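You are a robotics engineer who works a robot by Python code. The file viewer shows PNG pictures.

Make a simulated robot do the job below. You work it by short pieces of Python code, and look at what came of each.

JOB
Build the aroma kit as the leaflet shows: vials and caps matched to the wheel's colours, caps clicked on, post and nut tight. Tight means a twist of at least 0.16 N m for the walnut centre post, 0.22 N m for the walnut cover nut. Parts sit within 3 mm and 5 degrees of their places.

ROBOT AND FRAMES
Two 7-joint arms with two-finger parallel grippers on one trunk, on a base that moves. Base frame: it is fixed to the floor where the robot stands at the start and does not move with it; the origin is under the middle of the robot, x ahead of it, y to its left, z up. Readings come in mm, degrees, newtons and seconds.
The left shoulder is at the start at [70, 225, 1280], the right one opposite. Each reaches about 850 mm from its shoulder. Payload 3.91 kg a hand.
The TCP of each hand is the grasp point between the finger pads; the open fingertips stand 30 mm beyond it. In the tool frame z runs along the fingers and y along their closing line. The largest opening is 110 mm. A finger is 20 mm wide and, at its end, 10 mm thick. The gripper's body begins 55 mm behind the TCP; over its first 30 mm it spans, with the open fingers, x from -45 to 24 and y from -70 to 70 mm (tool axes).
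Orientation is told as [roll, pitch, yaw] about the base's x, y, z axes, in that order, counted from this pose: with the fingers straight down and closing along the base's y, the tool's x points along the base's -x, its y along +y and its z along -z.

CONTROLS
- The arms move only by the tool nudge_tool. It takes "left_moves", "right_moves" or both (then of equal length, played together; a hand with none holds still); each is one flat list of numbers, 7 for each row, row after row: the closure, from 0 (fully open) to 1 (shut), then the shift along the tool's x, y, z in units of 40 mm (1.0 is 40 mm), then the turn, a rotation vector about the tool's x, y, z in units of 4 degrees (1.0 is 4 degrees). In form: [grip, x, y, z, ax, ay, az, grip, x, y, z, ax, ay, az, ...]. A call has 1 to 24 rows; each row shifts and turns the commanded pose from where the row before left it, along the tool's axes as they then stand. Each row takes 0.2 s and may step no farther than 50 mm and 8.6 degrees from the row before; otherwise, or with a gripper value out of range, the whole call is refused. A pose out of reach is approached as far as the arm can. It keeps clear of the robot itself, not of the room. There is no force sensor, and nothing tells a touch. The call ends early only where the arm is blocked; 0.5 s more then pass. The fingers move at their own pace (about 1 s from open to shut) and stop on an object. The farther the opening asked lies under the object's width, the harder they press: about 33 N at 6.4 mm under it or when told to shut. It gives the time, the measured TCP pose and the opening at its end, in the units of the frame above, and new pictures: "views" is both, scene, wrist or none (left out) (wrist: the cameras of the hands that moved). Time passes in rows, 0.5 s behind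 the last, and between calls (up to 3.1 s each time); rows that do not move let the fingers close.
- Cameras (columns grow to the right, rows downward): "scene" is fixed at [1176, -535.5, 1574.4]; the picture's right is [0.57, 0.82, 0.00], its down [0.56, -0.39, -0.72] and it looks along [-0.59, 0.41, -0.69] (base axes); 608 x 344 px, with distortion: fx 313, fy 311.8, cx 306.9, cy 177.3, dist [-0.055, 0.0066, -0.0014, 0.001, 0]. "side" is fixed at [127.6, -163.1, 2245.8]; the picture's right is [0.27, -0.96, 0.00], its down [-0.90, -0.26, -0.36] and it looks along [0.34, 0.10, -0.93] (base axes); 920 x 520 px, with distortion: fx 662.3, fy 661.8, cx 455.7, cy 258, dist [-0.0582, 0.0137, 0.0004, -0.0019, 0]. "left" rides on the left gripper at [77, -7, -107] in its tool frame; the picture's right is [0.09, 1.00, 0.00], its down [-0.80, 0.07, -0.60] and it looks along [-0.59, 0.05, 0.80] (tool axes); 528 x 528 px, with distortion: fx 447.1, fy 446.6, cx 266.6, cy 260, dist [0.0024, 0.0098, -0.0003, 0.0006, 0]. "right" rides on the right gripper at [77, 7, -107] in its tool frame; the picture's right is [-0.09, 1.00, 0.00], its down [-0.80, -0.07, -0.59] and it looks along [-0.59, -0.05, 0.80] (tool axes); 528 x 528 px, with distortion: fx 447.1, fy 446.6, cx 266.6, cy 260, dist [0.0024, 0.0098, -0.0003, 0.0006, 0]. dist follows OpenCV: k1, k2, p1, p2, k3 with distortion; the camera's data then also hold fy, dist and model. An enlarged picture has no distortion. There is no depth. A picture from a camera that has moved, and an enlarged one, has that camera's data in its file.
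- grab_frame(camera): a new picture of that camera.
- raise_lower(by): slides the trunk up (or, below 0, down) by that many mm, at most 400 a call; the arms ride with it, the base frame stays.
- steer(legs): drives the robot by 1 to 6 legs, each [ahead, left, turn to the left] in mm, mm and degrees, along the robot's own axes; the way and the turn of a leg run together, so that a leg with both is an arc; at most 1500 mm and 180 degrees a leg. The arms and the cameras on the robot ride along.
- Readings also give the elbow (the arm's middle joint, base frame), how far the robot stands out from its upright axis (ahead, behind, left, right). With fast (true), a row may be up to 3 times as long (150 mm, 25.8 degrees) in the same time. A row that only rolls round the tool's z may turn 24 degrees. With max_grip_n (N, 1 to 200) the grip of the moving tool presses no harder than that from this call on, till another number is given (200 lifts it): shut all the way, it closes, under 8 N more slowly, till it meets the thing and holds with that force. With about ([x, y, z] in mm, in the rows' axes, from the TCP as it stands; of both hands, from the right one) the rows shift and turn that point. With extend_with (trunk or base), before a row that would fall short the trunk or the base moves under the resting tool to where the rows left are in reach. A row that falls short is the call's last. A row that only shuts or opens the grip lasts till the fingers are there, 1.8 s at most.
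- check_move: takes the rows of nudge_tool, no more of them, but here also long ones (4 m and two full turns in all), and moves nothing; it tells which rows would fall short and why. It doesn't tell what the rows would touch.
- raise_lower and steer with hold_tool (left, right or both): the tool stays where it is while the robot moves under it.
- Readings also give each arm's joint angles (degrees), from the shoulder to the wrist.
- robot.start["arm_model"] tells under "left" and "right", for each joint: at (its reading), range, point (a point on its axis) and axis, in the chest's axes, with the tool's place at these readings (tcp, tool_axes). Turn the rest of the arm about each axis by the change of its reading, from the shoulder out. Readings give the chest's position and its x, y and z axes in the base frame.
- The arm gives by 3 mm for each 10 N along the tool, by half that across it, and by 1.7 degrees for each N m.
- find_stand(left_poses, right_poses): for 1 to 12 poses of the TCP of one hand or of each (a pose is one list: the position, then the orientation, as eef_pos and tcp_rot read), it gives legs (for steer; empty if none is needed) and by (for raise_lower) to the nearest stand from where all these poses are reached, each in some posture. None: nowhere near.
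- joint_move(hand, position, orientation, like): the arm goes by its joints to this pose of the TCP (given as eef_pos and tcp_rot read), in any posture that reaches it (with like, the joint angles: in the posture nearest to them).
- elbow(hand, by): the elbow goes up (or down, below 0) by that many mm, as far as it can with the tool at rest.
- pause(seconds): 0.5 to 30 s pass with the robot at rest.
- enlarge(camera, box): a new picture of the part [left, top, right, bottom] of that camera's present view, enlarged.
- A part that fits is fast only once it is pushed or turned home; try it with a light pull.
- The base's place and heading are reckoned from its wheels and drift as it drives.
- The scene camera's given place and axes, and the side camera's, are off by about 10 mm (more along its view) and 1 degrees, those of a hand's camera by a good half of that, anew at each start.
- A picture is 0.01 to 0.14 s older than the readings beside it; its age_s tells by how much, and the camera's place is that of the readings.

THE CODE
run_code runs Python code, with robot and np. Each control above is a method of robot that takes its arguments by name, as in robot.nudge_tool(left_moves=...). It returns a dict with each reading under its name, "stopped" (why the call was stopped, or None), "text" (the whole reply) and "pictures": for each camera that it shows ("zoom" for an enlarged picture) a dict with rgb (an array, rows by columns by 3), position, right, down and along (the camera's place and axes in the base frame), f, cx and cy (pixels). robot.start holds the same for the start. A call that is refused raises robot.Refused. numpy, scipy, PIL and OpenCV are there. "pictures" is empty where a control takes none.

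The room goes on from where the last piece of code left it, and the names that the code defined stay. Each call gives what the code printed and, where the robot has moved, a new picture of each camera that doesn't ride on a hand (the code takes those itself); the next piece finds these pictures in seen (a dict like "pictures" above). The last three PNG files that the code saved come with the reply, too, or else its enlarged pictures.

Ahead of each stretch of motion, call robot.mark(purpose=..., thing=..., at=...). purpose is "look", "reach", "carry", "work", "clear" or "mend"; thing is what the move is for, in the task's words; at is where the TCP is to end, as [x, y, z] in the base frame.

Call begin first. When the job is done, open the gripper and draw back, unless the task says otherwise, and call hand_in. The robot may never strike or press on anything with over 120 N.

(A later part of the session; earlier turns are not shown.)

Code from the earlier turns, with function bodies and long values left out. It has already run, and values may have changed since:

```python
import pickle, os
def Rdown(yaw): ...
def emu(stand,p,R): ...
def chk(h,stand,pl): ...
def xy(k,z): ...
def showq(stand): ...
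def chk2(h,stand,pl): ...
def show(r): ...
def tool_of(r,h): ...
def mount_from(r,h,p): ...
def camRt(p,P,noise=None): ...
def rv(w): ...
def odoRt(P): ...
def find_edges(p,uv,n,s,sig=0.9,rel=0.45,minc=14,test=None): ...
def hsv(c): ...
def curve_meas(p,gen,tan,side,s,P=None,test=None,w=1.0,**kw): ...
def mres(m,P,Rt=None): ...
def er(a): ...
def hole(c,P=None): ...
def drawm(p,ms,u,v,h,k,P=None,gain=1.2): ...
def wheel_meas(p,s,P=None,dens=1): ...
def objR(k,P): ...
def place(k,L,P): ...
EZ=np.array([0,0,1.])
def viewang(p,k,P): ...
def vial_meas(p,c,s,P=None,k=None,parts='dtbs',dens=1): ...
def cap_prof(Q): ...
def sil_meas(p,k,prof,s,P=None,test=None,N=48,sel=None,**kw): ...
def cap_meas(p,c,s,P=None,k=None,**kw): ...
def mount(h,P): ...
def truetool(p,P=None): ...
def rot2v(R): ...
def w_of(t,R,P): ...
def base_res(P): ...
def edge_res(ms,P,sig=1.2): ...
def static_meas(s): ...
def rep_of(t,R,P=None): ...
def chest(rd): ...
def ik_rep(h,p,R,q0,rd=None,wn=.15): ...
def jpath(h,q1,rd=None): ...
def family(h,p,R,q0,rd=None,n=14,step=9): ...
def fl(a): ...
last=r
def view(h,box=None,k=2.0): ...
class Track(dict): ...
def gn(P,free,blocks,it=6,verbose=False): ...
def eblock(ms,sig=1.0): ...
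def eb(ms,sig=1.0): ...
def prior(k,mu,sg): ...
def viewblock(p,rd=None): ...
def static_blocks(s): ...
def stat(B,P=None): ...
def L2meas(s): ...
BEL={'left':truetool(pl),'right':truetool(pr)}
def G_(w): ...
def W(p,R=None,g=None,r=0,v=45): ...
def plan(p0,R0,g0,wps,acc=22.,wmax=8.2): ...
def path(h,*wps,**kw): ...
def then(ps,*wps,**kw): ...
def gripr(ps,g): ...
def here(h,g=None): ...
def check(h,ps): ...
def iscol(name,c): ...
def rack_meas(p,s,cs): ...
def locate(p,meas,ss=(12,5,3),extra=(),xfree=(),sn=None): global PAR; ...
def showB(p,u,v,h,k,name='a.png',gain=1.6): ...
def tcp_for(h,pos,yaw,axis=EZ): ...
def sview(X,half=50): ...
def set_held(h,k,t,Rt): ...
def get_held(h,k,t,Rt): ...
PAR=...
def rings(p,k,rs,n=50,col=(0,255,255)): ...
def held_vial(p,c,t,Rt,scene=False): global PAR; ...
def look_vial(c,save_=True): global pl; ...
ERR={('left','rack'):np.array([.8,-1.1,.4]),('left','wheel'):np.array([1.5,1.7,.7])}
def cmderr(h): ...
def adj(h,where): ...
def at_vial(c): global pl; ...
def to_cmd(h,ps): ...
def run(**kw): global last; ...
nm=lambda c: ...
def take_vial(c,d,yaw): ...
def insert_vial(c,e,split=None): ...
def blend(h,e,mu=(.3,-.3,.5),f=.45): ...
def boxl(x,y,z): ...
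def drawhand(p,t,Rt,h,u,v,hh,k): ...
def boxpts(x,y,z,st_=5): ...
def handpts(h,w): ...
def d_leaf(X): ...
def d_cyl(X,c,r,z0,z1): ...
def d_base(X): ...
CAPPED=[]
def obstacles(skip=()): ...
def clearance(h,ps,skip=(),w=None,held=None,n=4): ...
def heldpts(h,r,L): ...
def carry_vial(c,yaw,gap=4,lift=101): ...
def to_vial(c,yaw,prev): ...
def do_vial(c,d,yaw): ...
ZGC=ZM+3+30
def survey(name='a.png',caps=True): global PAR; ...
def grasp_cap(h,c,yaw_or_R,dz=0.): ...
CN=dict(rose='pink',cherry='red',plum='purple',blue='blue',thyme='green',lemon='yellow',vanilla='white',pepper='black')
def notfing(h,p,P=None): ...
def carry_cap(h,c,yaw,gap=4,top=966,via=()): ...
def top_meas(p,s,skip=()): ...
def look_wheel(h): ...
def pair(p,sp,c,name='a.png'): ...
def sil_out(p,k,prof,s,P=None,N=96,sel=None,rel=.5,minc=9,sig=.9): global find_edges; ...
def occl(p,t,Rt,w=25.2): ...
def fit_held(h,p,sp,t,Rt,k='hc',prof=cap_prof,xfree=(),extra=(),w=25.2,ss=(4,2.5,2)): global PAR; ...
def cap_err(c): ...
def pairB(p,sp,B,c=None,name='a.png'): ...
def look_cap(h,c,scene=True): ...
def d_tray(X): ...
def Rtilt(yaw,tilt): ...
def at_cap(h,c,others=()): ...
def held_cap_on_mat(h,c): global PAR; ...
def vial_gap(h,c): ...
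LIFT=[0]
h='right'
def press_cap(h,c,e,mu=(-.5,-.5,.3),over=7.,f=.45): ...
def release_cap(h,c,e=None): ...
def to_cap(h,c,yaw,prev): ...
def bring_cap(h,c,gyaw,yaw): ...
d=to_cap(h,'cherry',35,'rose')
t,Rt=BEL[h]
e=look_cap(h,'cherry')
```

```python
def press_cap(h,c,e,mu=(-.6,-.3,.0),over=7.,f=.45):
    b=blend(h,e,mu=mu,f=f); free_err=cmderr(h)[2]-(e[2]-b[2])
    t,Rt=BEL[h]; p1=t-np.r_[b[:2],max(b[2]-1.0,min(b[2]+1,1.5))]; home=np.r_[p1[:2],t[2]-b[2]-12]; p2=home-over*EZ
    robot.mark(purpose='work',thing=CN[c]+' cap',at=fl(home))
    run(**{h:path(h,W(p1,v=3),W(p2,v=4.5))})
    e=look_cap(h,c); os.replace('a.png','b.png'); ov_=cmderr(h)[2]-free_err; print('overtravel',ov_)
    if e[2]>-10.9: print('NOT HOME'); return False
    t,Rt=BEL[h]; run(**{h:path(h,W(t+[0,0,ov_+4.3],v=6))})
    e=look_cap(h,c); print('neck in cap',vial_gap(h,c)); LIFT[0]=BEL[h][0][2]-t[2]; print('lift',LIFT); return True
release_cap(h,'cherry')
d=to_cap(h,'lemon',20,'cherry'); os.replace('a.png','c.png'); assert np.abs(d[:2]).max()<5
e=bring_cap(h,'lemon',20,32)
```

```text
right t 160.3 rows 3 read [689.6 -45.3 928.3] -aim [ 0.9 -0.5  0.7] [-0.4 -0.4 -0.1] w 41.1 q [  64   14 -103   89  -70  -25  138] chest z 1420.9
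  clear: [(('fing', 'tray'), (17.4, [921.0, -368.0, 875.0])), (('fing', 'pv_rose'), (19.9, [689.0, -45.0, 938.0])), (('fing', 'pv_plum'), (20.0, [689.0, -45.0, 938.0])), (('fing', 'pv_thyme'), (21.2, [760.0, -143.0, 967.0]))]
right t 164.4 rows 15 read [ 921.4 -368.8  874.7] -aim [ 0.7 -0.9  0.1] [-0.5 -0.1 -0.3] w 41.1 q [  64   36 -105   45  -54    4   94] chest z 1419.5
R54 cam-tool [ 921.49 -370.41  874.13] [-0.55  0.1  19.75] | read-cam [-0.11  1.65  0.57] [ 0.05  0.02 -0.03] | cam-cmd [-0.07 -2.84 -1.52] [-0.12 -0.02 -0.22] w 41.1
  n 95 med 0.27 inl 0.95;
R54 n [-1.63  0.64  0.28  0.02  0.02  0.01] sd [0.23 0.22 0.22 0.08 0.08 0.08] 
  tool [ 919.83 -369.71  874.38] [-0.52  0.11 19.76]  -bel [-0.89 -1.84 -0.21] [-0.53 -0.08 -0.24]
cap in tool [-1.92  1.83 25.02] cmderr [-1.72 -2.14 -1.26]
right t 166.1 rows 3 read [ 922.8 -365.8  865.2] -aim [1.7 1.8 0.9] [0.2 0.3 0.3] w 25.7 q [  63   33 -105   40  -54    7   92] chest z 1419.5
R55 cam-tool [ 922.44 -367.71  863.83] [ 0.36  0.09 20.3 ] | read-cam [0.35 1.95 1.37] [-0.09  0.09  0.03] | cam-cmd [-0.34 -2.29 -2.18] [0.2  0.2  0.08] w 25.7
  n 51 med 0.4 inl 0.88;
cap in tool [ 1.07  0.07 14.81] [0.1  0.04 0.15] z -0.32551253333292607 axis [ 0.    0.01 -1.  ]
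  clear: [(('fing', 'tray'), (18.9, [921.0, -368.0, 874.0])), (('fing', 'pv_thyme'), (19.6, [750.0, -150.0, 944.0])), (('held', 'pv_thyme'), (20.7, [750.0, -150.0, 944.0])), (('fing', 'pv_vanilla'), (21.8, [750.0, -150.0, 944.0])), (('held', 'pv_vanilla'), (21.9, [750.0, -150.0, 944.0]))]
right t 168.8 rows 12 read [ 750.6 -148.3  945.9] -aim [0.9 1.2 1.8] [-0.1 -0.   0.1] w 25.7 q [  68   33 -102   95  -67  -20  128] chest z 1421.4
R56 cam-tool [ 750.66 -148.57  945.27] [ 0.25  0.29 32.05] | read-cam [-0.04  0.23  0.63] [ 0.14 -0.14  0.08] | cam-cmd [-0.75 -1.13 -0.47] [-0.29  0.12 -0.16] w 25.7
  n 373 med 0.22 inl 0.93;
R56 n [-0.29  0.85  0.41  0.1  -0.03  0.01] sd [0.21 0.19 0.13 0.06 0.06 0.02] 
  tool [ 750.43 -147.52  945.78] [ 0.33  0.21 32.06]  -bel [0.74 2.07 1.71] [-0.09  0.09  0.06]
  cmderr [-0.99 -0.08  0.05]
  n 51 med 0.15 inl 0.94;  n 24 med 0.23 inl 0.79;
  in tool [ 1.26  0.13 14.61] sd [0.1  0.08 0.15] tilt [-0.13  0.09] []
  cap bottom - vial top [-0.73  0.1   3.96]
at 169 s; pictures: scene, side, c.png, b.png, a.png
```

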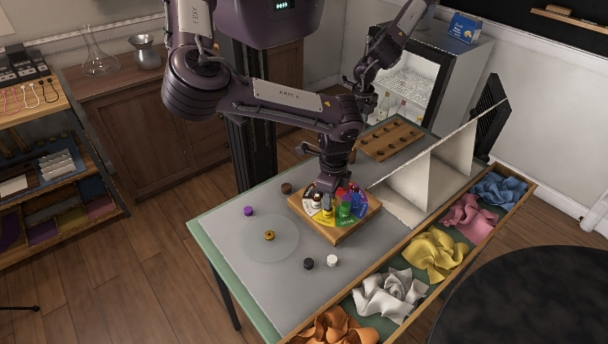

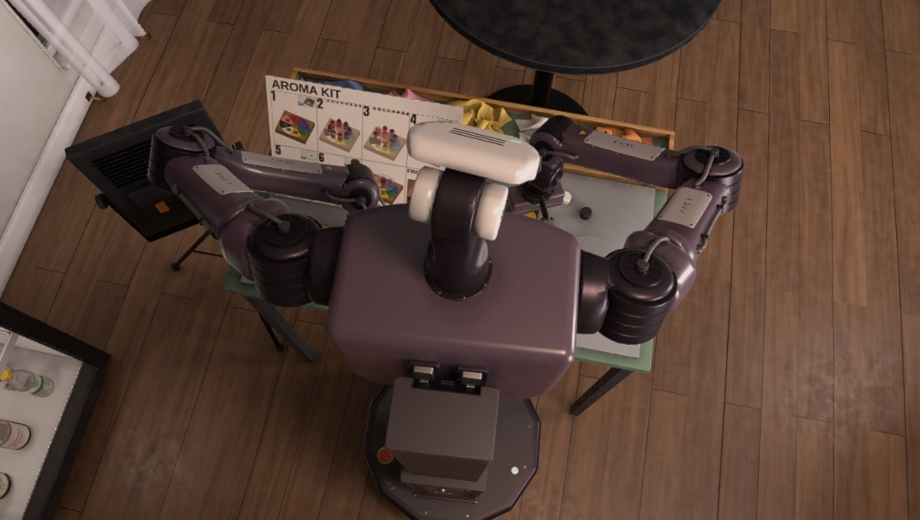

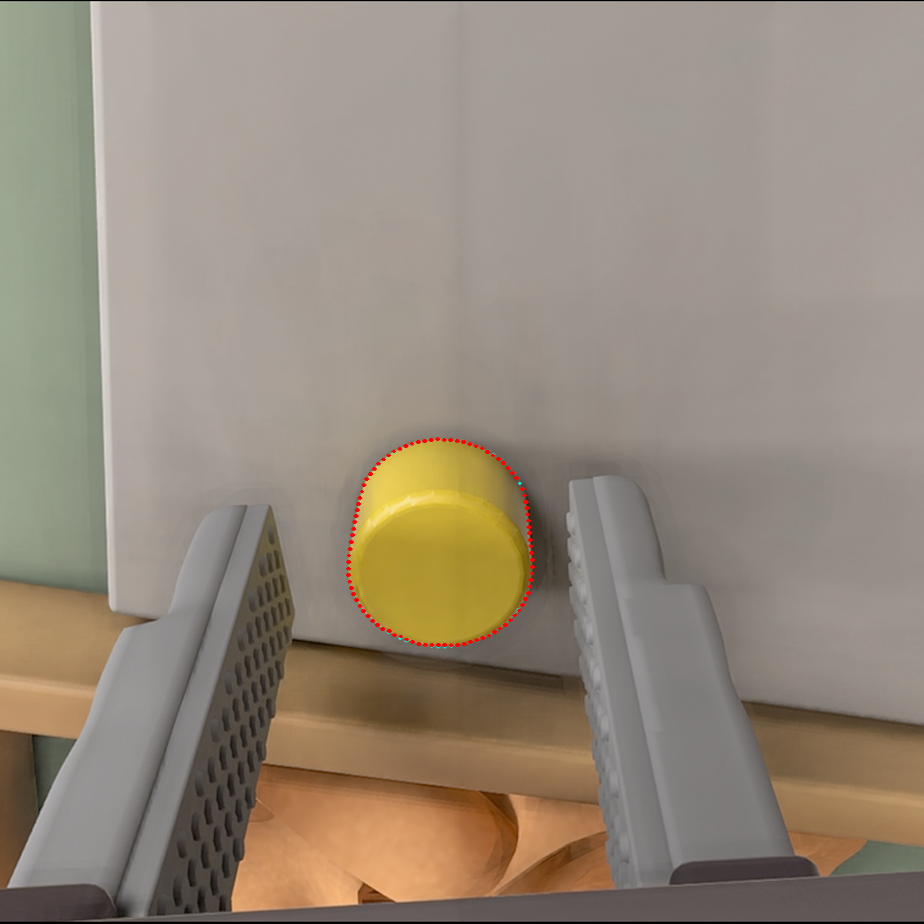

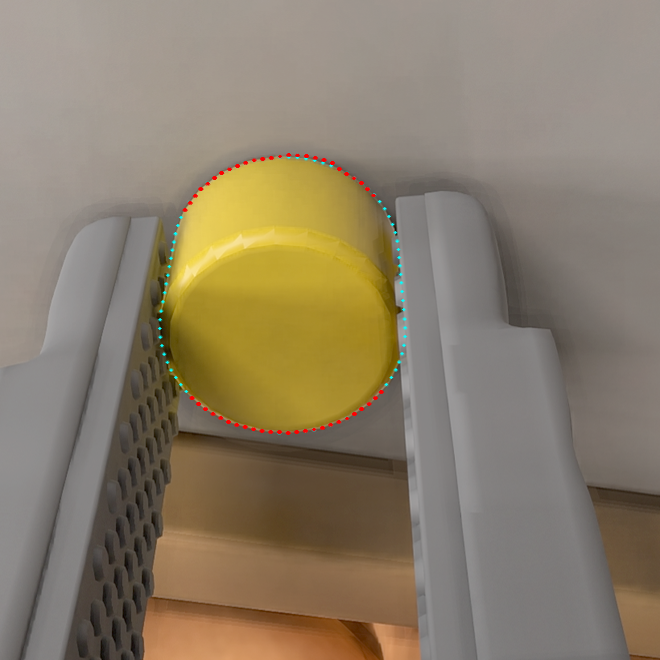

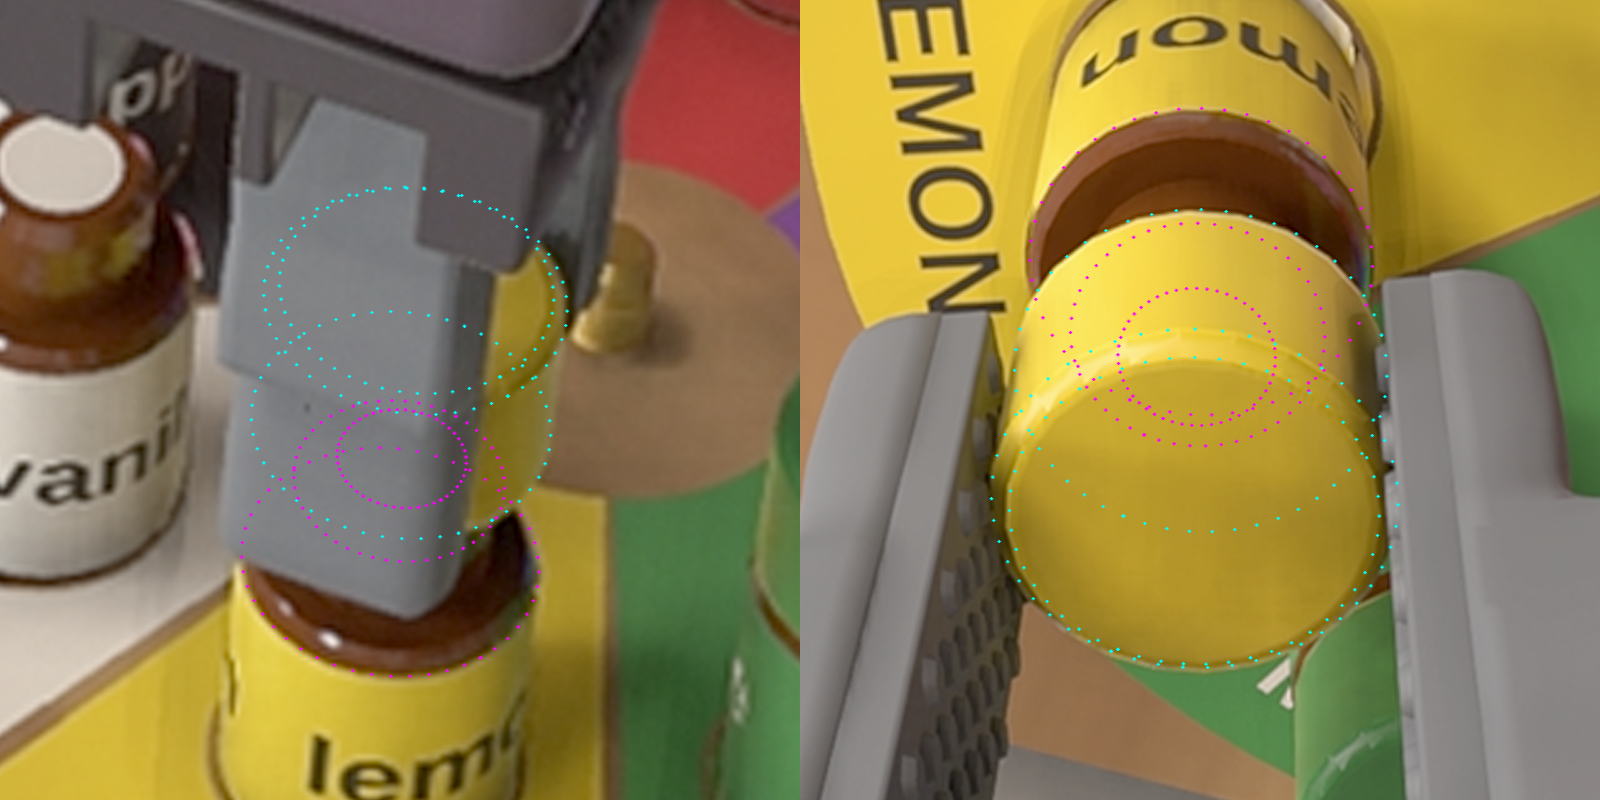

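```python
press_cap(h,'lemon',e)
```

```text
right t 170.3 rows 6 read [ 751.5 -147.6  930.8] -aim [ 0.5 -0.1  7.9] [-0.  -0.2  0.1] w 25.7 q [  67   32 -103   92  -65  -20  126] chest z 1420.6
R57 cam-tool [ 750.99 -148.16  930.25] [ 0.26  0.15 32.02] | read-cam [0.54 0.51 0.55] [-0.02 -0.08  0.1 ] | cam-cmd [-0.98 -0.71  7.45] [-0.22  0.   -0.19] w 25.7
  n 350 med 0.24 inl 0.93;
R57 n [-0.12  0.43 -0.08  0.04 -0.06  0.09] sd [0.17 0.16 0.11 0.05 0.05 0.02] 
  tool [ 750.94 -147.53  930.28] [ 0.26  0.08 32.11]  -bel [-0.04 -0.01  7.43] [ 0.02 -0.14  0.06]
  cmderr [-1.03 -0.09  7.47]
  n 51 med 0.19 inl 0.92;  n 24 med 0.44 inl 0.71;
  in tool [ 1.23  0.05 14.7 ] sd [0.11 0.08 0.15] tilt [-0.11 -0.06] []
  cap bottom - vial top [ -0.07   0.05 -11.65]
overtravel 7.447599313650954
right t 171.5 rows 3 read [ 751.3 -146.9  936.2] -aim [ 0.4  0.6 -5.8] [-0.1  0.1 -0.1] w 25.7 q [  67   32 -102   93  -66  -20  126] chest z 1420.9
R58 cam-tool [ 751.88 -146.85  934.95] [ 0.29  0.3  31.95] | read-cam [-0.54 -0.1   1.25] [-0.02 -0.14  0.07] | cam-cmd [-0.1  0.6  0.4] [-0.27  0.15 -0.26] w 25.7
  n 356 med 0.23 inl 0.94;
R58 n [-0.99 -0.59  0.04  0.08 -0.08  0.09] sd [0.18 0.17 0.11 0.05 0.06 0.02] 
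  tool [ 750.99 -147.18  935.14] [ 0.31  0.19 32.04]  -bel [ 0.05  0.35 -6.88] [-0.02  0.12 -0.07]
  cmderr [-0.98  0.27  0.59]
  n 51 med 0.2 inl 0.9;  n 24 med 0.38 inl 0.67;
  in tool [ 1.19  0.03 14.76] sd [0.11 0.08 0.16] tilt [-0.13  0.07] []
  cap bottom - vial top [-0.05  0.4  -6.84]
  n 54 med 0.11 inl 0.96;
neck in cap [np.float64(12.017780344396215)]
lift [np.float64(4.866391913580969)]
at 172 s; pictures: scene, side, b.png, a.png
```

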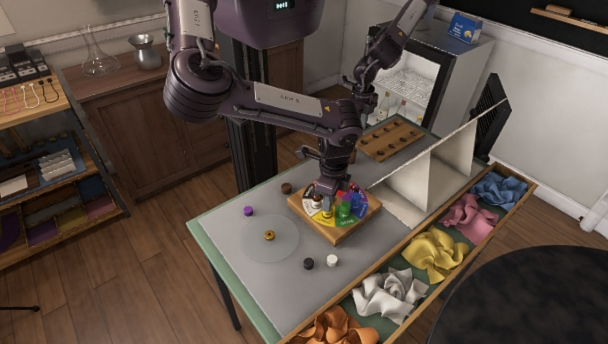

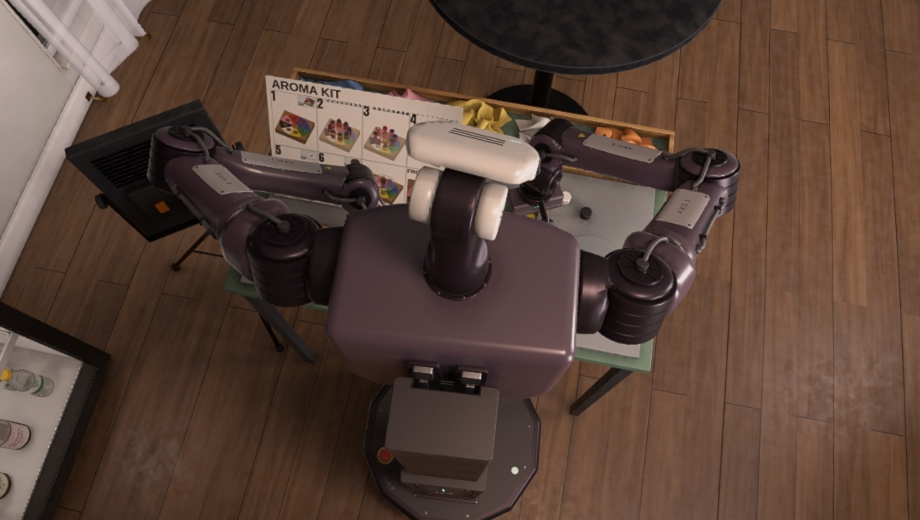

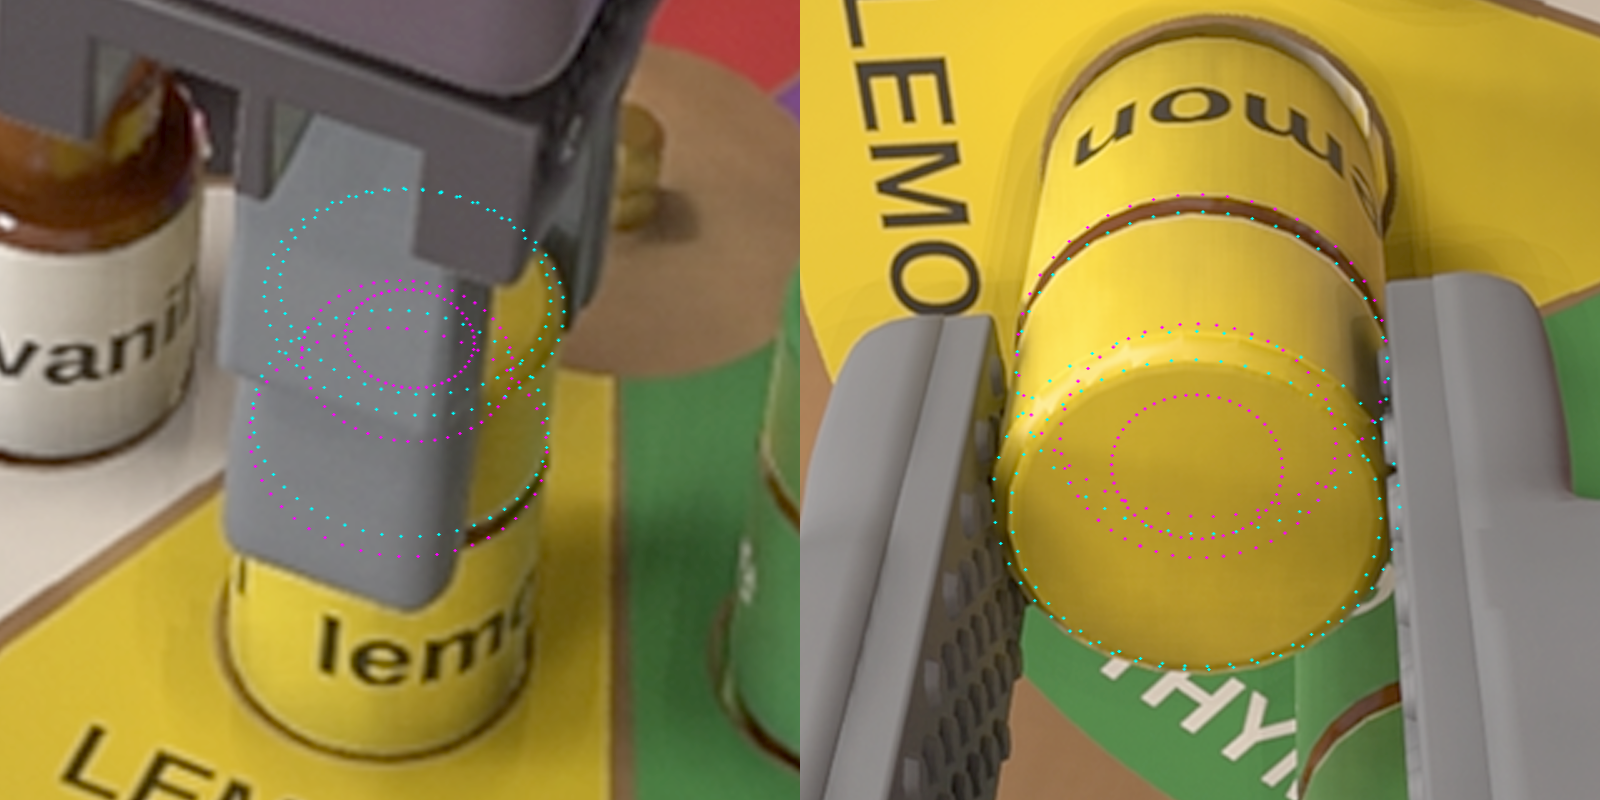

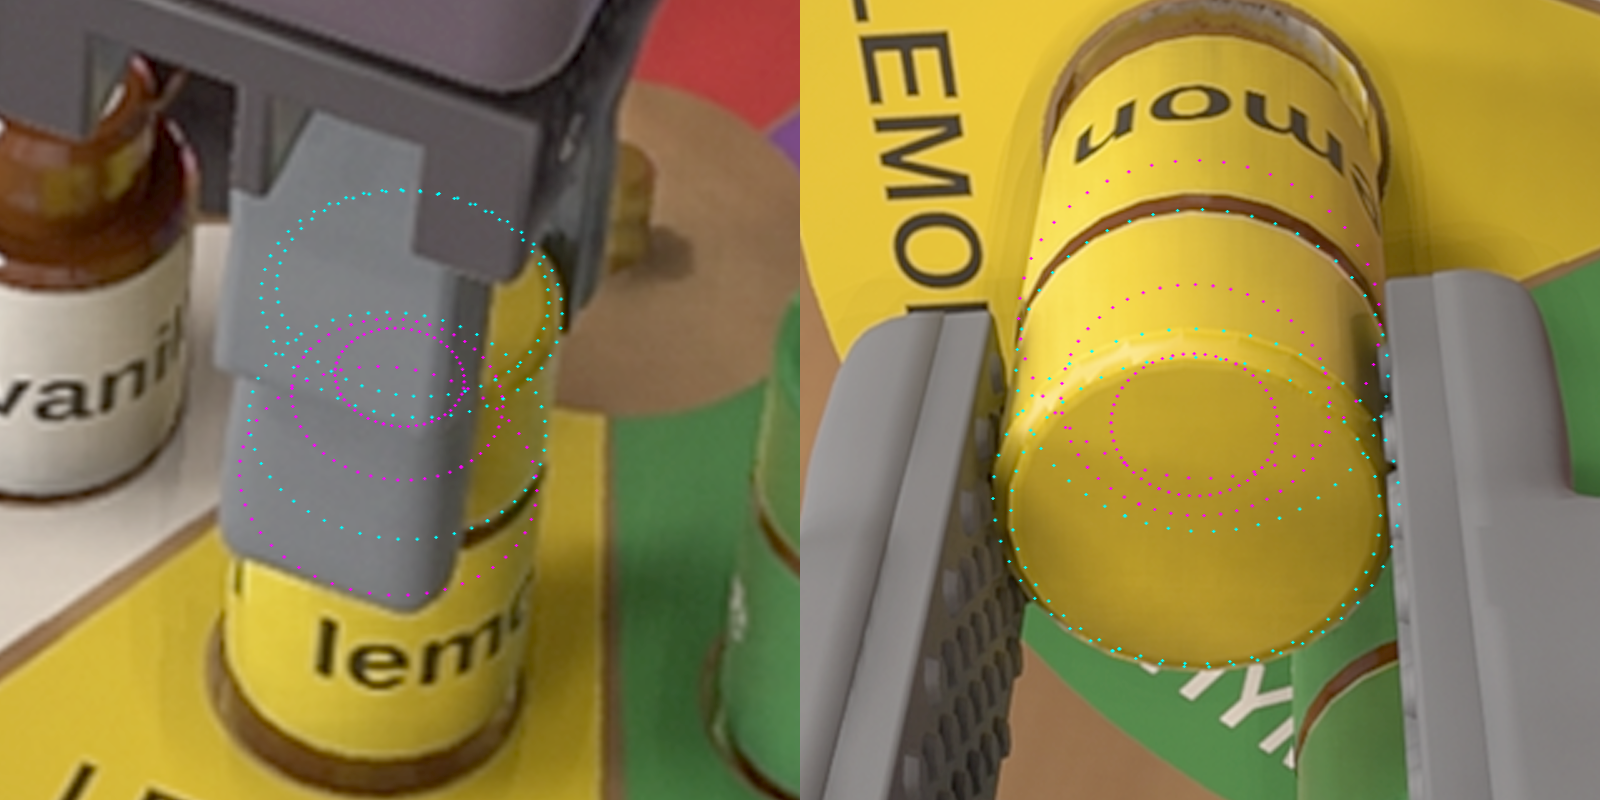

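```python
release_cap(h,'lemon')
ERR['right','mat']=np.array([-.8,-.3,0]); ERR['right','wheel']=np.array([-.8,-.3,0])
d=to_cap(h,'pepper',85,'lemon'); os.replace('a.png','c.png'); assert np.abs(d[:2]).max()<5
e=bring_cap(h,'pepper',85,120)
```

```text
right t 172.8 rows 3 read [ 752.6 -149.2  929.1] -aim [ 1.6 -2.1  0. ] [0.1 0.1 0.2] w 41.6 q [  66   32 -103   92  -64  -20  125] chest z 1420.8
  clear: [(('fing', 'pv_thyme'), (17.6, [751.0, -147.0, 939.0])), (('fing', 'pv_vanilla'), (22.4, [751.0, -147.0, 939.0])), (('fing', 'cover'), (25.2, [837.0, -270.0, 877.0])), (('fing', 'c_vanilla'), (34.0, [837.0, -270.0, 877.0]))]
right t 175.8 rows 13 read [ 836.8 -269.1  878.7] -aim [-0.3  0.7  1.8] [0.1 0.3 0.2] w 41.6 q [  69   39 -114   75  -51   -6   52] chest z 1420.6
R59 cam-tool [ 836.27 -271.27  878.04] [ 0.4  -0.22 85.2 ] | read-cam [0.48 2.21 0.66] [-0.13 -0.09  0.02] | cam-cmd [-1.76 -1.24  1.69] [0.06 0.44 0.03] w 41.6
  n 93 med 0.3 inl 0.91;
R59 n [-0.89 -0.18  1.22  0.01  0.    0.01] sd [0.23 0.24 0.22 0.08 0.08 0.08] 
  tool [ 835.37 -271.42  879.27] [ 0.4  -0.23 85.21]  -bel [-1.68 -1.66  2.33] [0.26 0.38 0.21]
cap in tool [-1.13 -1.97 29.92] cmderr [-2.66 -1.39  2.93]
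right t 178.2 rows 4 read [ 840.2 -269.   862.2] -aim [ 2.9  1.4 -2.1] [-0.  -0.3 -0.2] w 26.0 q [  68   36 -115   71  -48   -6   52] chest z 1420.3
R60 cam-tool [ 840.78 -268.17  862.88] [-0.39 -0.11 84.94] | read-cam [-0.63 -0.8  -0.68] [-0.1   0.1  -0.11] | cam-cmd [0.88 0.76 1.06] [ 0.15  0.05 -0.03] w 26.0
  n 51 med 0.4 inl 0.76;
cap in tool [ 0.13 -0.07 12.94] [0.05 0.1  0.15] z 0.5960045913998329 axis [-0.   -0.01 -1.  ]
  clear: [(('fing', 'pv_rose'), (17.8, [665.0, -126.0, 947.0])), (('held', 'pv_rose'), (19.0, [665.0, -126.0, 947.0])), (('fing', 'pv_lemon'), (23.1, [720.0, -172.0, 970.0])), (('fing', 'pv_vanilla'), (24.3, [665.0, -126.0, 947.0])), (('held', 'pv_vanilla'), (24.6, [665.0, -126.0, 947.0]))]
right t 180.8 rows 11 read [ 669.  -126.2  944.3] -aim [ 3.7  0.2 -2.4] [-0.  -0.2 -0.5] w 26.0 q [  74   27 -116  107  -61  -24   58] chest z 1420.4
R61 cam-tool [ 667.81 -125.92  944.84] [ -0.51  -0.06 119.53] | read-cam [ 1.22 -0.32 -0.54] [-0.06 -0.02 -0.  ] | cam-cmd [-0.17 -0.87  0.64] [ 0.09  0.31 -0.44] w 26.0
  n 342 med 0.19 inl 0.96;
R61 n [ 0.34 -0.19 -0.81 -0.01 -0.02  0.06] sd [0.23 0.16 0.14 0.05 0.07 0.02] 
  tool [ 668.12 -126.18  944.  ] [ -0.53  -0.04 119.59]  -bel [ 2.79  0.27 -2.72] [ 0.01 -0.16 -0.41]
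  cmderr [ 0.13 -1.12 -0.2 ]
  n 52 med 0.24 inl 0.92;  n 39 med 0.6 inl 0.85;
  in tool [ 0.19 -0.18 13.29] sd [0.08 0.12 0.18] tilt [ 0.   -0.19] []
  cap bottom - vial top [ 1.15 -0.82  3.46]
at 181 s; pictures: scene, side, c.png, b.png, a.png
```

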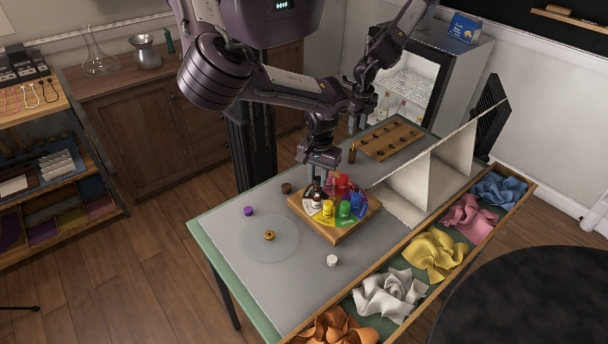

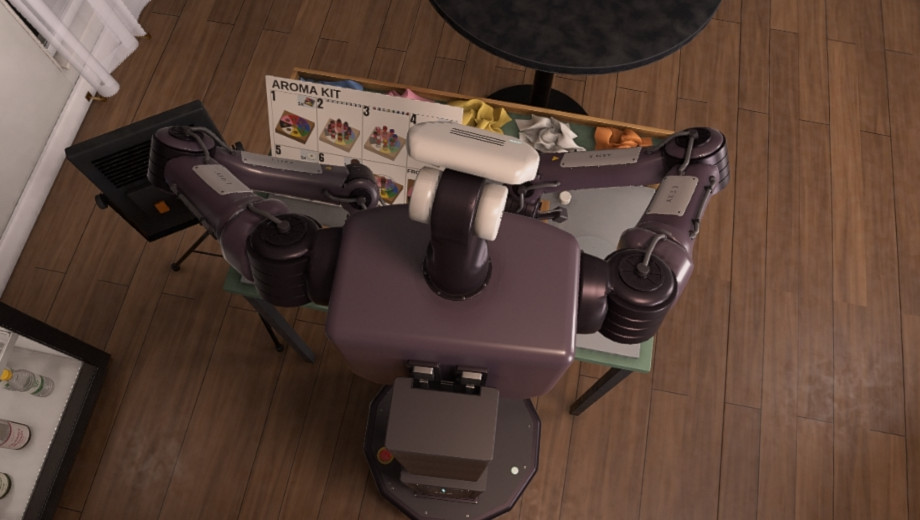

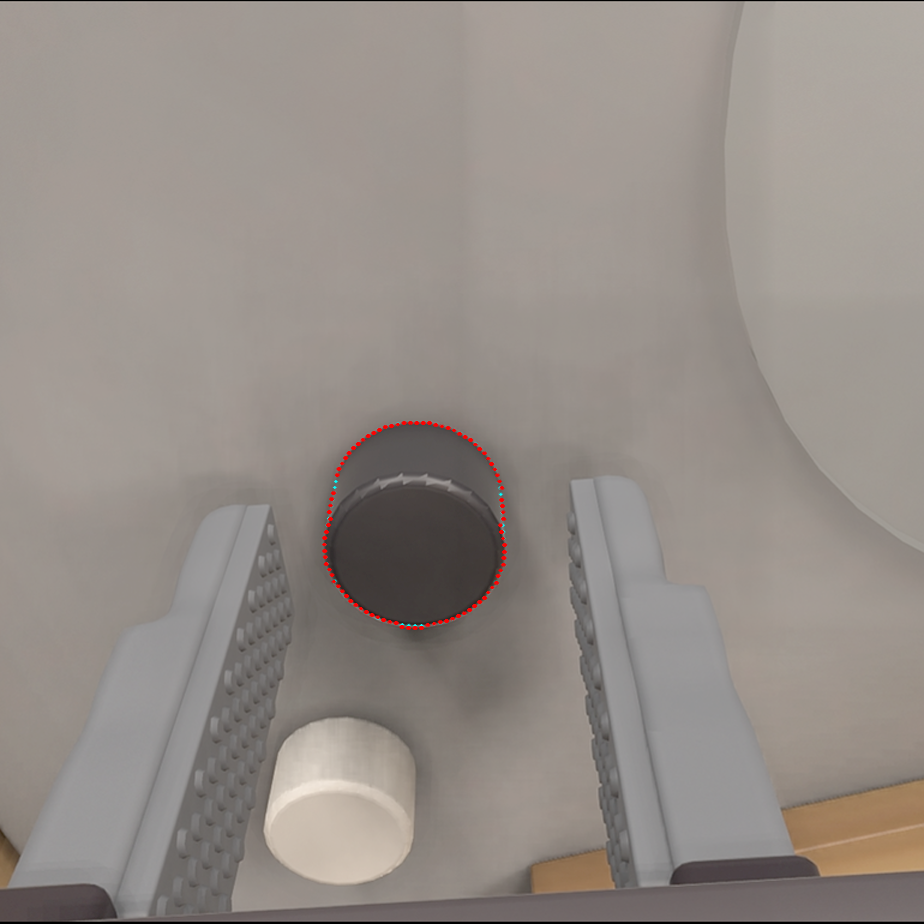

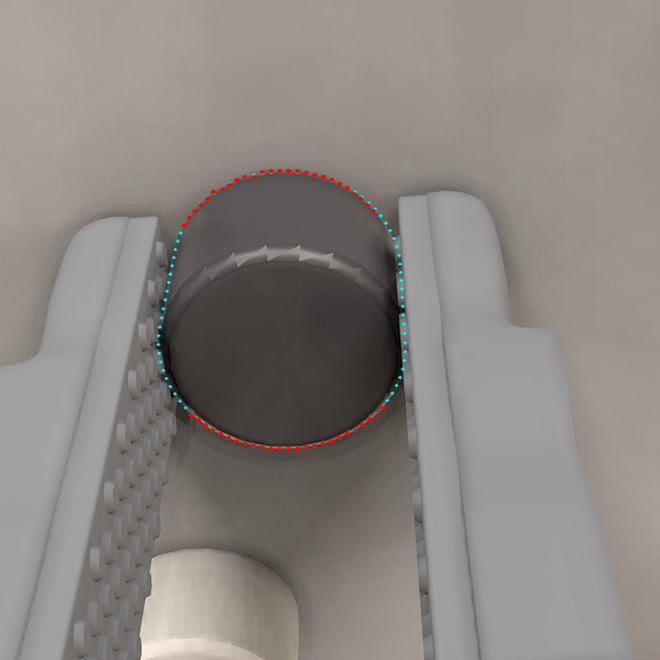

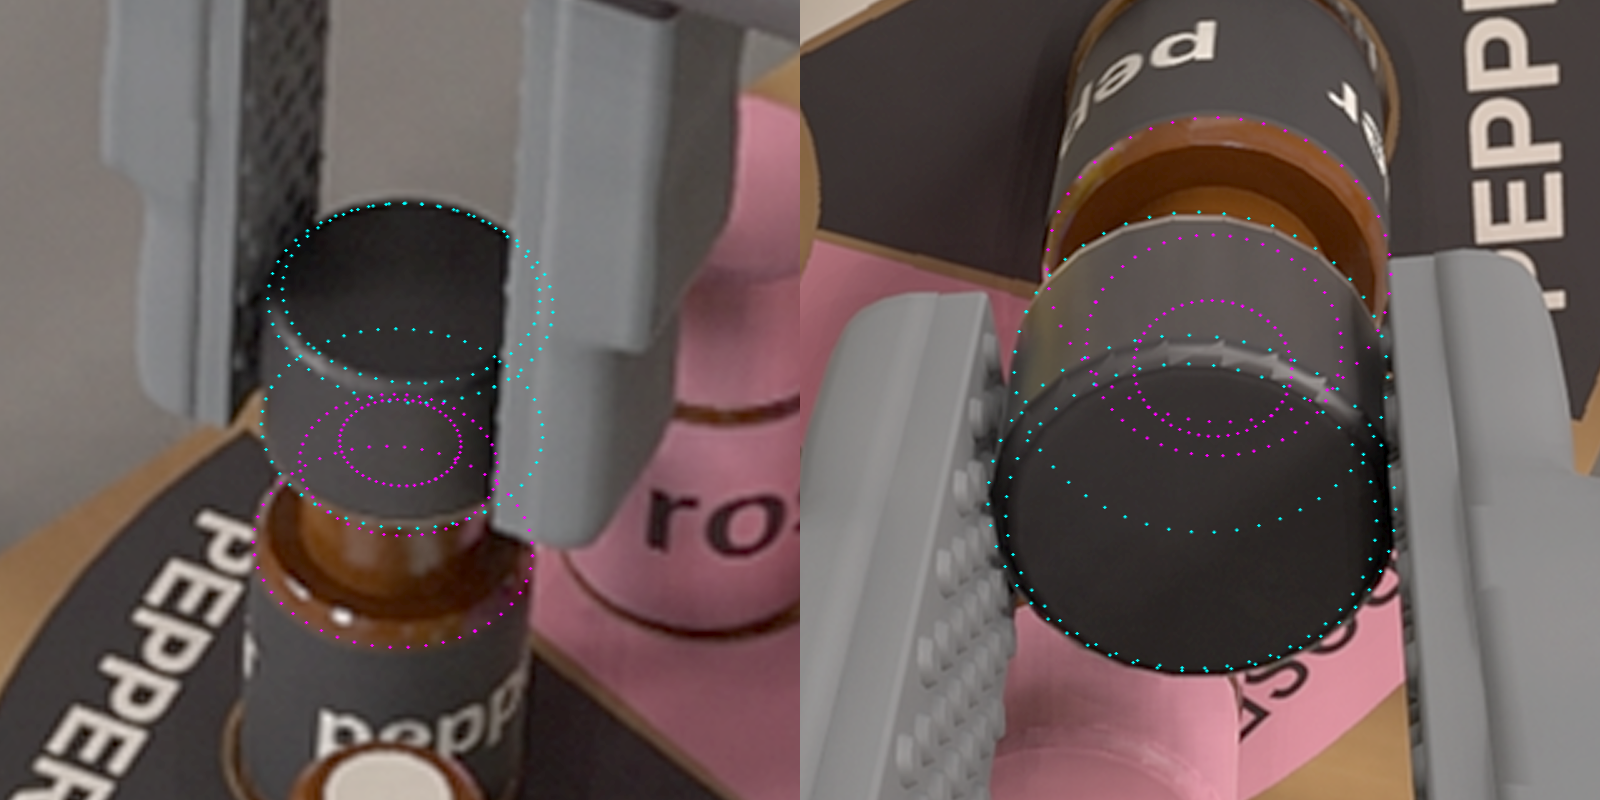

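```python
press_cap(h,'pepper',e)
```

```text
right t 182.3 rows 6 read [ 667.8 -124.9  929.4] -aim [0.5 0.8 7.9] [-0.3 -0.1  0.5] w 25.8 q [  72   26 -117  104  -60  -24   56] chest z 1420.2
R62 cam-tool [ 668.34 -124.31  928.1 ] [ -0.58   0.34 120.07] | read-cam [-0.51 -0.63  1.3 ] [-0.    0.09  0.06] | cam-cmd [1.18 0.29 6.46] [-0.22  0.05  0.1 ] w 25.8
  n 309 med 0.18 inl 0.94;
R62 n [-1.67 -0.64 -0.08  0.    0.1   0.08] sd [0.21 0.14 0.13 0.05 0.07 0.02] 
  tool [ 666.37 -124.98  928.08] [ -0.49   0.29 120.14]  -bel [-0.93  0.75  6.63] [-0.3  -0.13  0.56]
  cmderr [-0.8  -0.38  6.43]
  n 52 med 0.21 inl 1.0;  n 39 med 0.42 inl 0.92;
  in tool [ 0.16 -0.09 13.23] sd [0.08 0.12 0.18] tilt [-0.3 -0.4] []
  cap bottom - vial top [ -0.59   0.2  -12.4 ]
overtravel 6.538894741259208
right t 183.2 rows 3 read [ 668.2 -125.5  931.5] -aim [ 1.9 -0.6 -7.4] [ 0.   0.3 -0.2] w 25.8 q [  73   26 -116  105  -60  -24   56] chest z 1419.5
R63 cam-tool [ 667.   -125.5   930.43] [ -0.32   0.07 120.03] | read-cam [ 1.23 -0.05  1.07] [-0.08  0.09 -0.1 ] | cam-cmd [-0.17 -0.89 -2.05] [-0.12  0.41  0.06] w 25.8
  n 321 med 0.2 inl 0.94;
R63 n [ 0.42  0.11  0.93 -0.03  0.11  0.04] sd [0.22 0.14 0.13 0.05 0.07 0.02] 
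  tool [ 667.16 -125.46  931.39] [ -0.21   0.04 120.07]  -bel [ 0.79 -0.48 -7.53] [ 0.07  0.37 -0.07]
  cmderr [-0.01 -0.86 -1.1 ]
  n 52 med 0.23 inl 0.96;  n 39 med 0.54 inl 0.92;
  in tool [ 0.15 -0.09 13.2 ] sd [0.08 0.12 0.18] tilt [-0.24 -0.08] []
  cap bottom - vial top [ 0.01 -0.23 -9.07]
  n 64 med 0.36 inl 0.81;
neck in cap [np.float64(12.037153629379986)]
lift [np.float64(3.306734660672305)]
at 183 s; pictures: scene, side, b.png, a.png
```

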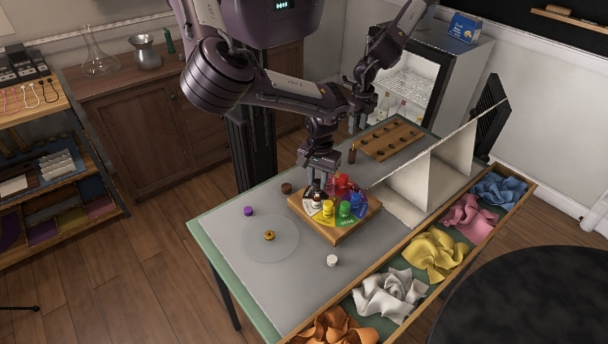

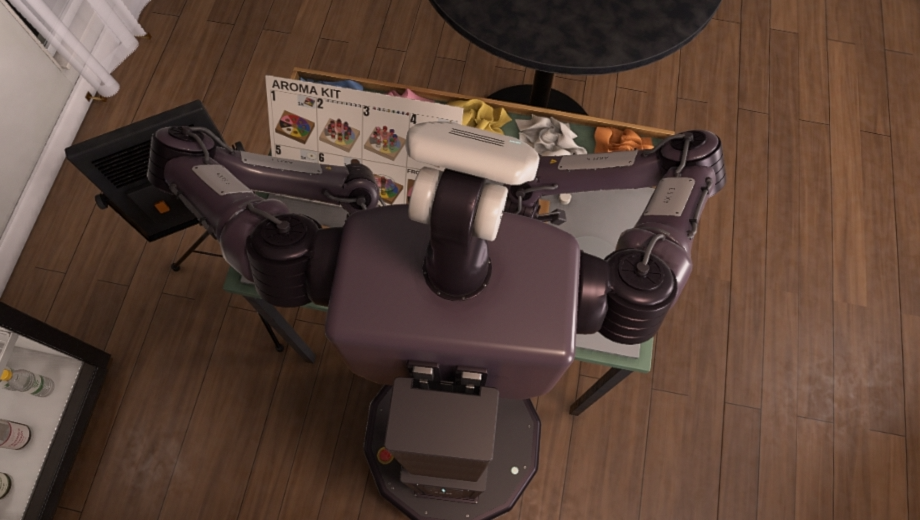

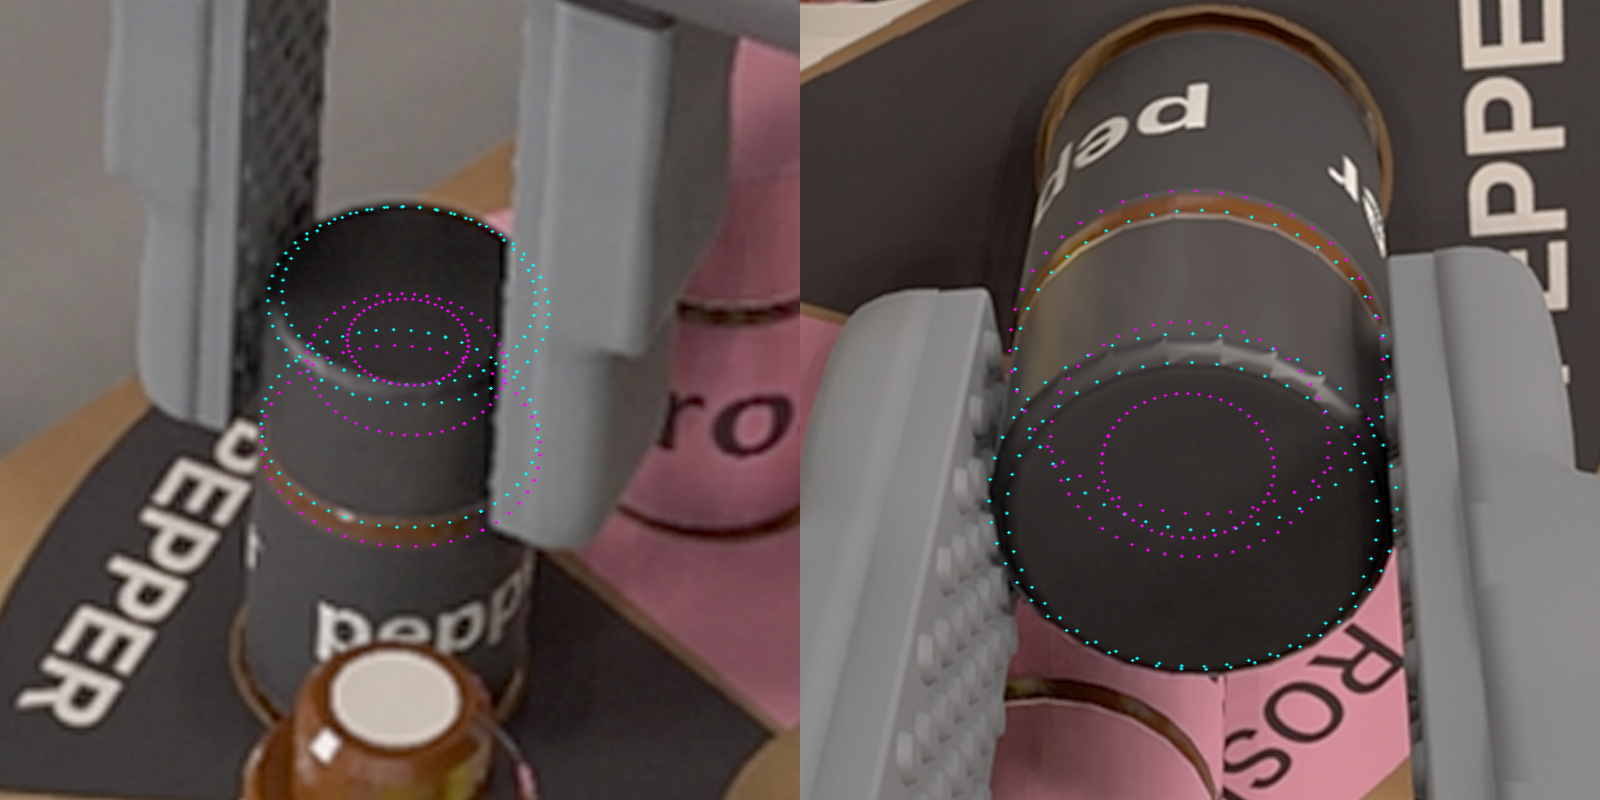

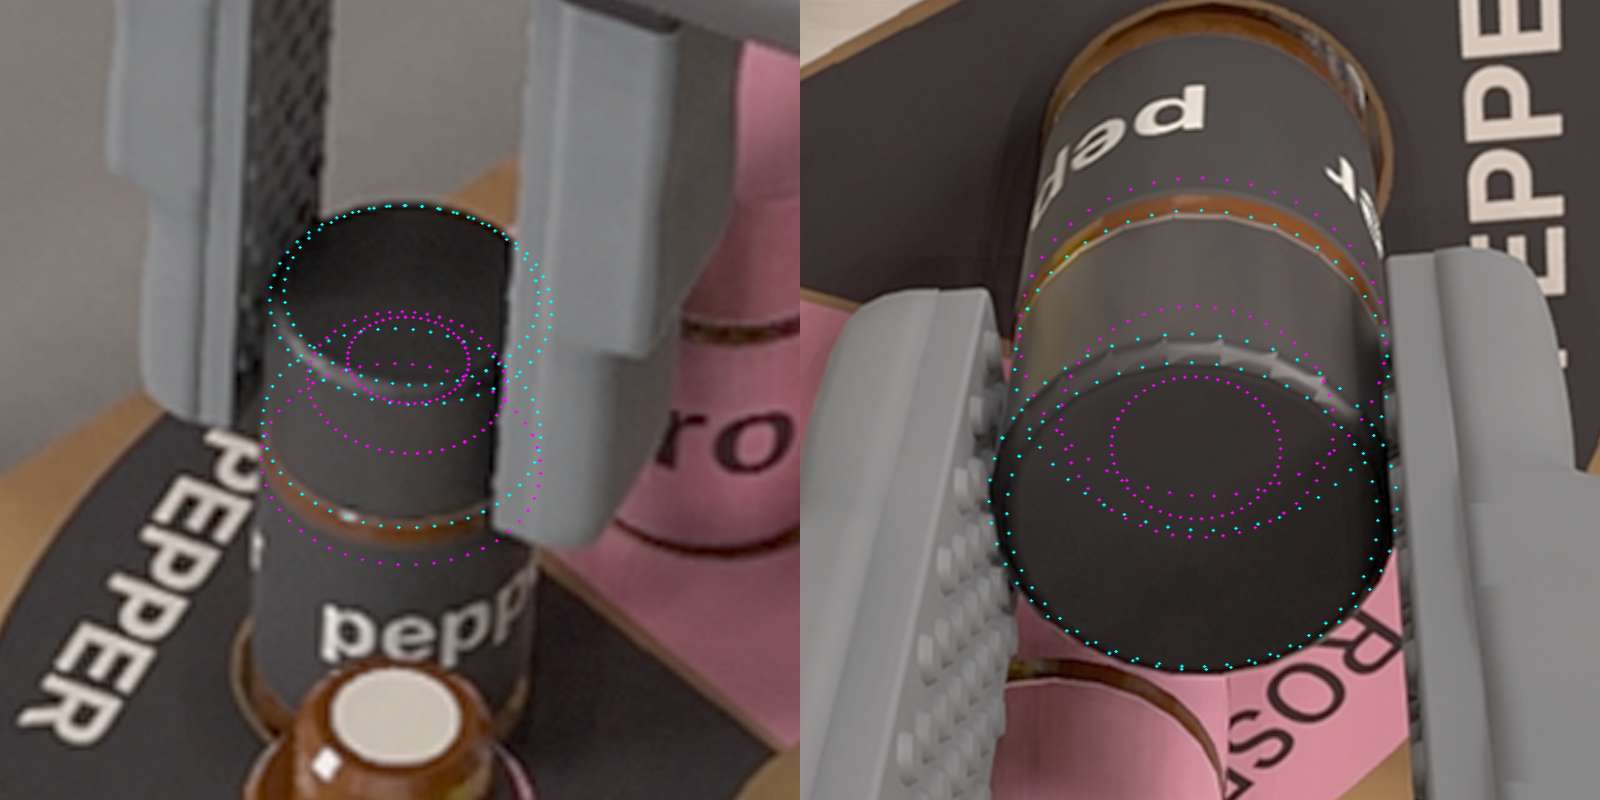

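```python
def grasp_cap(h,c,yaw_or_R,dz=0.):
    t,Rt=BEL[h]; R=Rdown(yaw_or_R) if np.isscalar(yaw_or_R) else yaw_or_R
    goal=np.r_[PAR['c_'+c][:2],ZGC+dz]+.6*(cmderr(h)-ERR[h,'mat'])
    robot.mark(purpose='reach',thing=CN[c]+' cap',at=fl(goal))
    run(**{h:gripr(path(h,W(goal,R,v=7)),1.0)},max_grip_n=200)
    return held_cap_on_mat(h,c)
release_cap(h,'pepper')
ERR['right','mat']=np.array([-.5,-.3,.3]); ERR['right','wheel']=np.array([-.5,-.4,0])
d=to_cap(h,'vanilla',150,'pepper'); os.replace('a.png','c.png'); assert np.abs(d[:2]).max()<5
e=bring_cap(h,'vanilla',150,160)
```

```text
right t 185.1 rows 3 read [ 667.1 -126.4  929.2] -aim [-0.  -1.   2.3] [ 0.1 -0.4 -0. ] w 41.9 q [  72   27 -117  105  -59  -25   55] chest z 1419.7
  clear: [(('fing', 'pv_rose'), (18.1, [667.0, -125.0, 937.0])), (('fing', 'pv_lemon'), (19.2, [735.0, -156.0, 966.0])), (('fing', 'pv_vanilla'), (21.2, [667.0, -125.0, 937.0])), (('fing', 'pv_thyme'), (24.9, [735.0, -156.0, 966.0]))]
right t 187.8 rows 11 read [ 861.  -214.6  873.8] -aim [-2.1  0.3 -1.1] [-0.1 -0.4 -0.2] w 41.9 q [  74   26 -123   67  -47    1   -4] chest z 1418.3
R64 cam-tool [ 861.48 -214.78  873.77] [ -0.19   0.33 149.7 ] | read-cam [-0.47  0.21  0.03] [-0.12 -0.01  0.13] | cam-cmd [-1.66 -0.79 -2.28] [-0.14  0.14 -0.2 ] w 41.9
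  n 90 med 0.2 inl 0.97;
R64 n [-0.52  0.18 -0.11  0.    0.01  0.  ] sd [0.23 0.22 0.21 0.08 0.08 0.08] 
  tool [ 860.95 -214.6   873.66] [ -0.19   0.33 149.7 ]  -bel [-2.19  0.25 -1.28] [ 0.   -0.38 -0.3 ]
cap in tool [ 1.17 -1.04 24.32] cmderr [-2.2  -0.61 -2.39]
right t 189.5 rows 3 read [ 863.4 -215.4  863.3] -aim [ 1.8 -0.9  0.8] [0.  0.1 0.1] w 25.8 q [  73   24 -125   63  -46    3   -5] chest z 1421.7
R65 cam-tool [ 862.78 -213.56  863.19] [ -0.19  -0.13 150.16] | read-cam [ 0.62 -1.82  0.11] [-0.18  0.07 -0.03] | cam-cmd [-1.04  0.31 -2.09] [ 0.09  0.16 -0.04] w 25.8
  n 52 med 0.24 inl 0.96;
cap in tool [-0.01 -0.02 13.96] [0.07 0.07 0.14] z -0.12050848040314577 axis [-0. -0. -1.]
  clear: [(('held', 'pv_pepper'), (17.3, [702.0, -153.0, 948.0])), (('fing', 'pv_lemon'), (18.1, [702.0, -153.0, 942.0])), (('fing', 'pv_pepper'), (18.3, [702.0, -153.0, 942.0])), (('held', 'pv_lemon'), (19.7, [702.0, -153.0, 942.0])), (('held', 'base'), (31.3, [862.0, -214.0, 872.0]))]
right t 192.0 rows 10 read [ 704.3 -153.5  944.6] -aim [ 1.8 -0.2  2.2] [-0.2 -0.2  0. ] w 25.8 q [  81   30 -123  106  -55  -17   13] chest z 1419.4
R66 cam-tool [ 704.42 -153.03  943.97] [ -0.19   0.03 159.96] | read-cam [-0.12 -0.49  0.63] [-0.11 -0.03  0.06] | cam-cmd [-0.27 -0.31 -1.24] [-0.2  -0.01 -0.24] w 25.8
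  n 322 med 0.19 inl 0.94;
R66 n [-0.62 -0.16  0.13 -0.08  0.08 -0.02] sd [0.23 0.18 0.14 0.05 0.07 0.02] 
  tool [ 703.67 -153.31  944.14] [ -0.1   -0.02 159.95]  -bel [1.17 0.02 1.72] [-0.13 -0.07 -0.05]
  cmderr [-1.03 -0.58 -1.07]
  n 52 med 0.17 inl 0.94;  n 40 med 0.48 inl 1.0;
  in tool [ 0.13 -0.02 13.85] sd [0.12 0.09 0.19] tilt [-0.13 -0.08] []
  cap bottom - vial top [-0.35 -0.3   3.05]
at 192 s; pictures: scene, side, c.png, b.png, a.png
```

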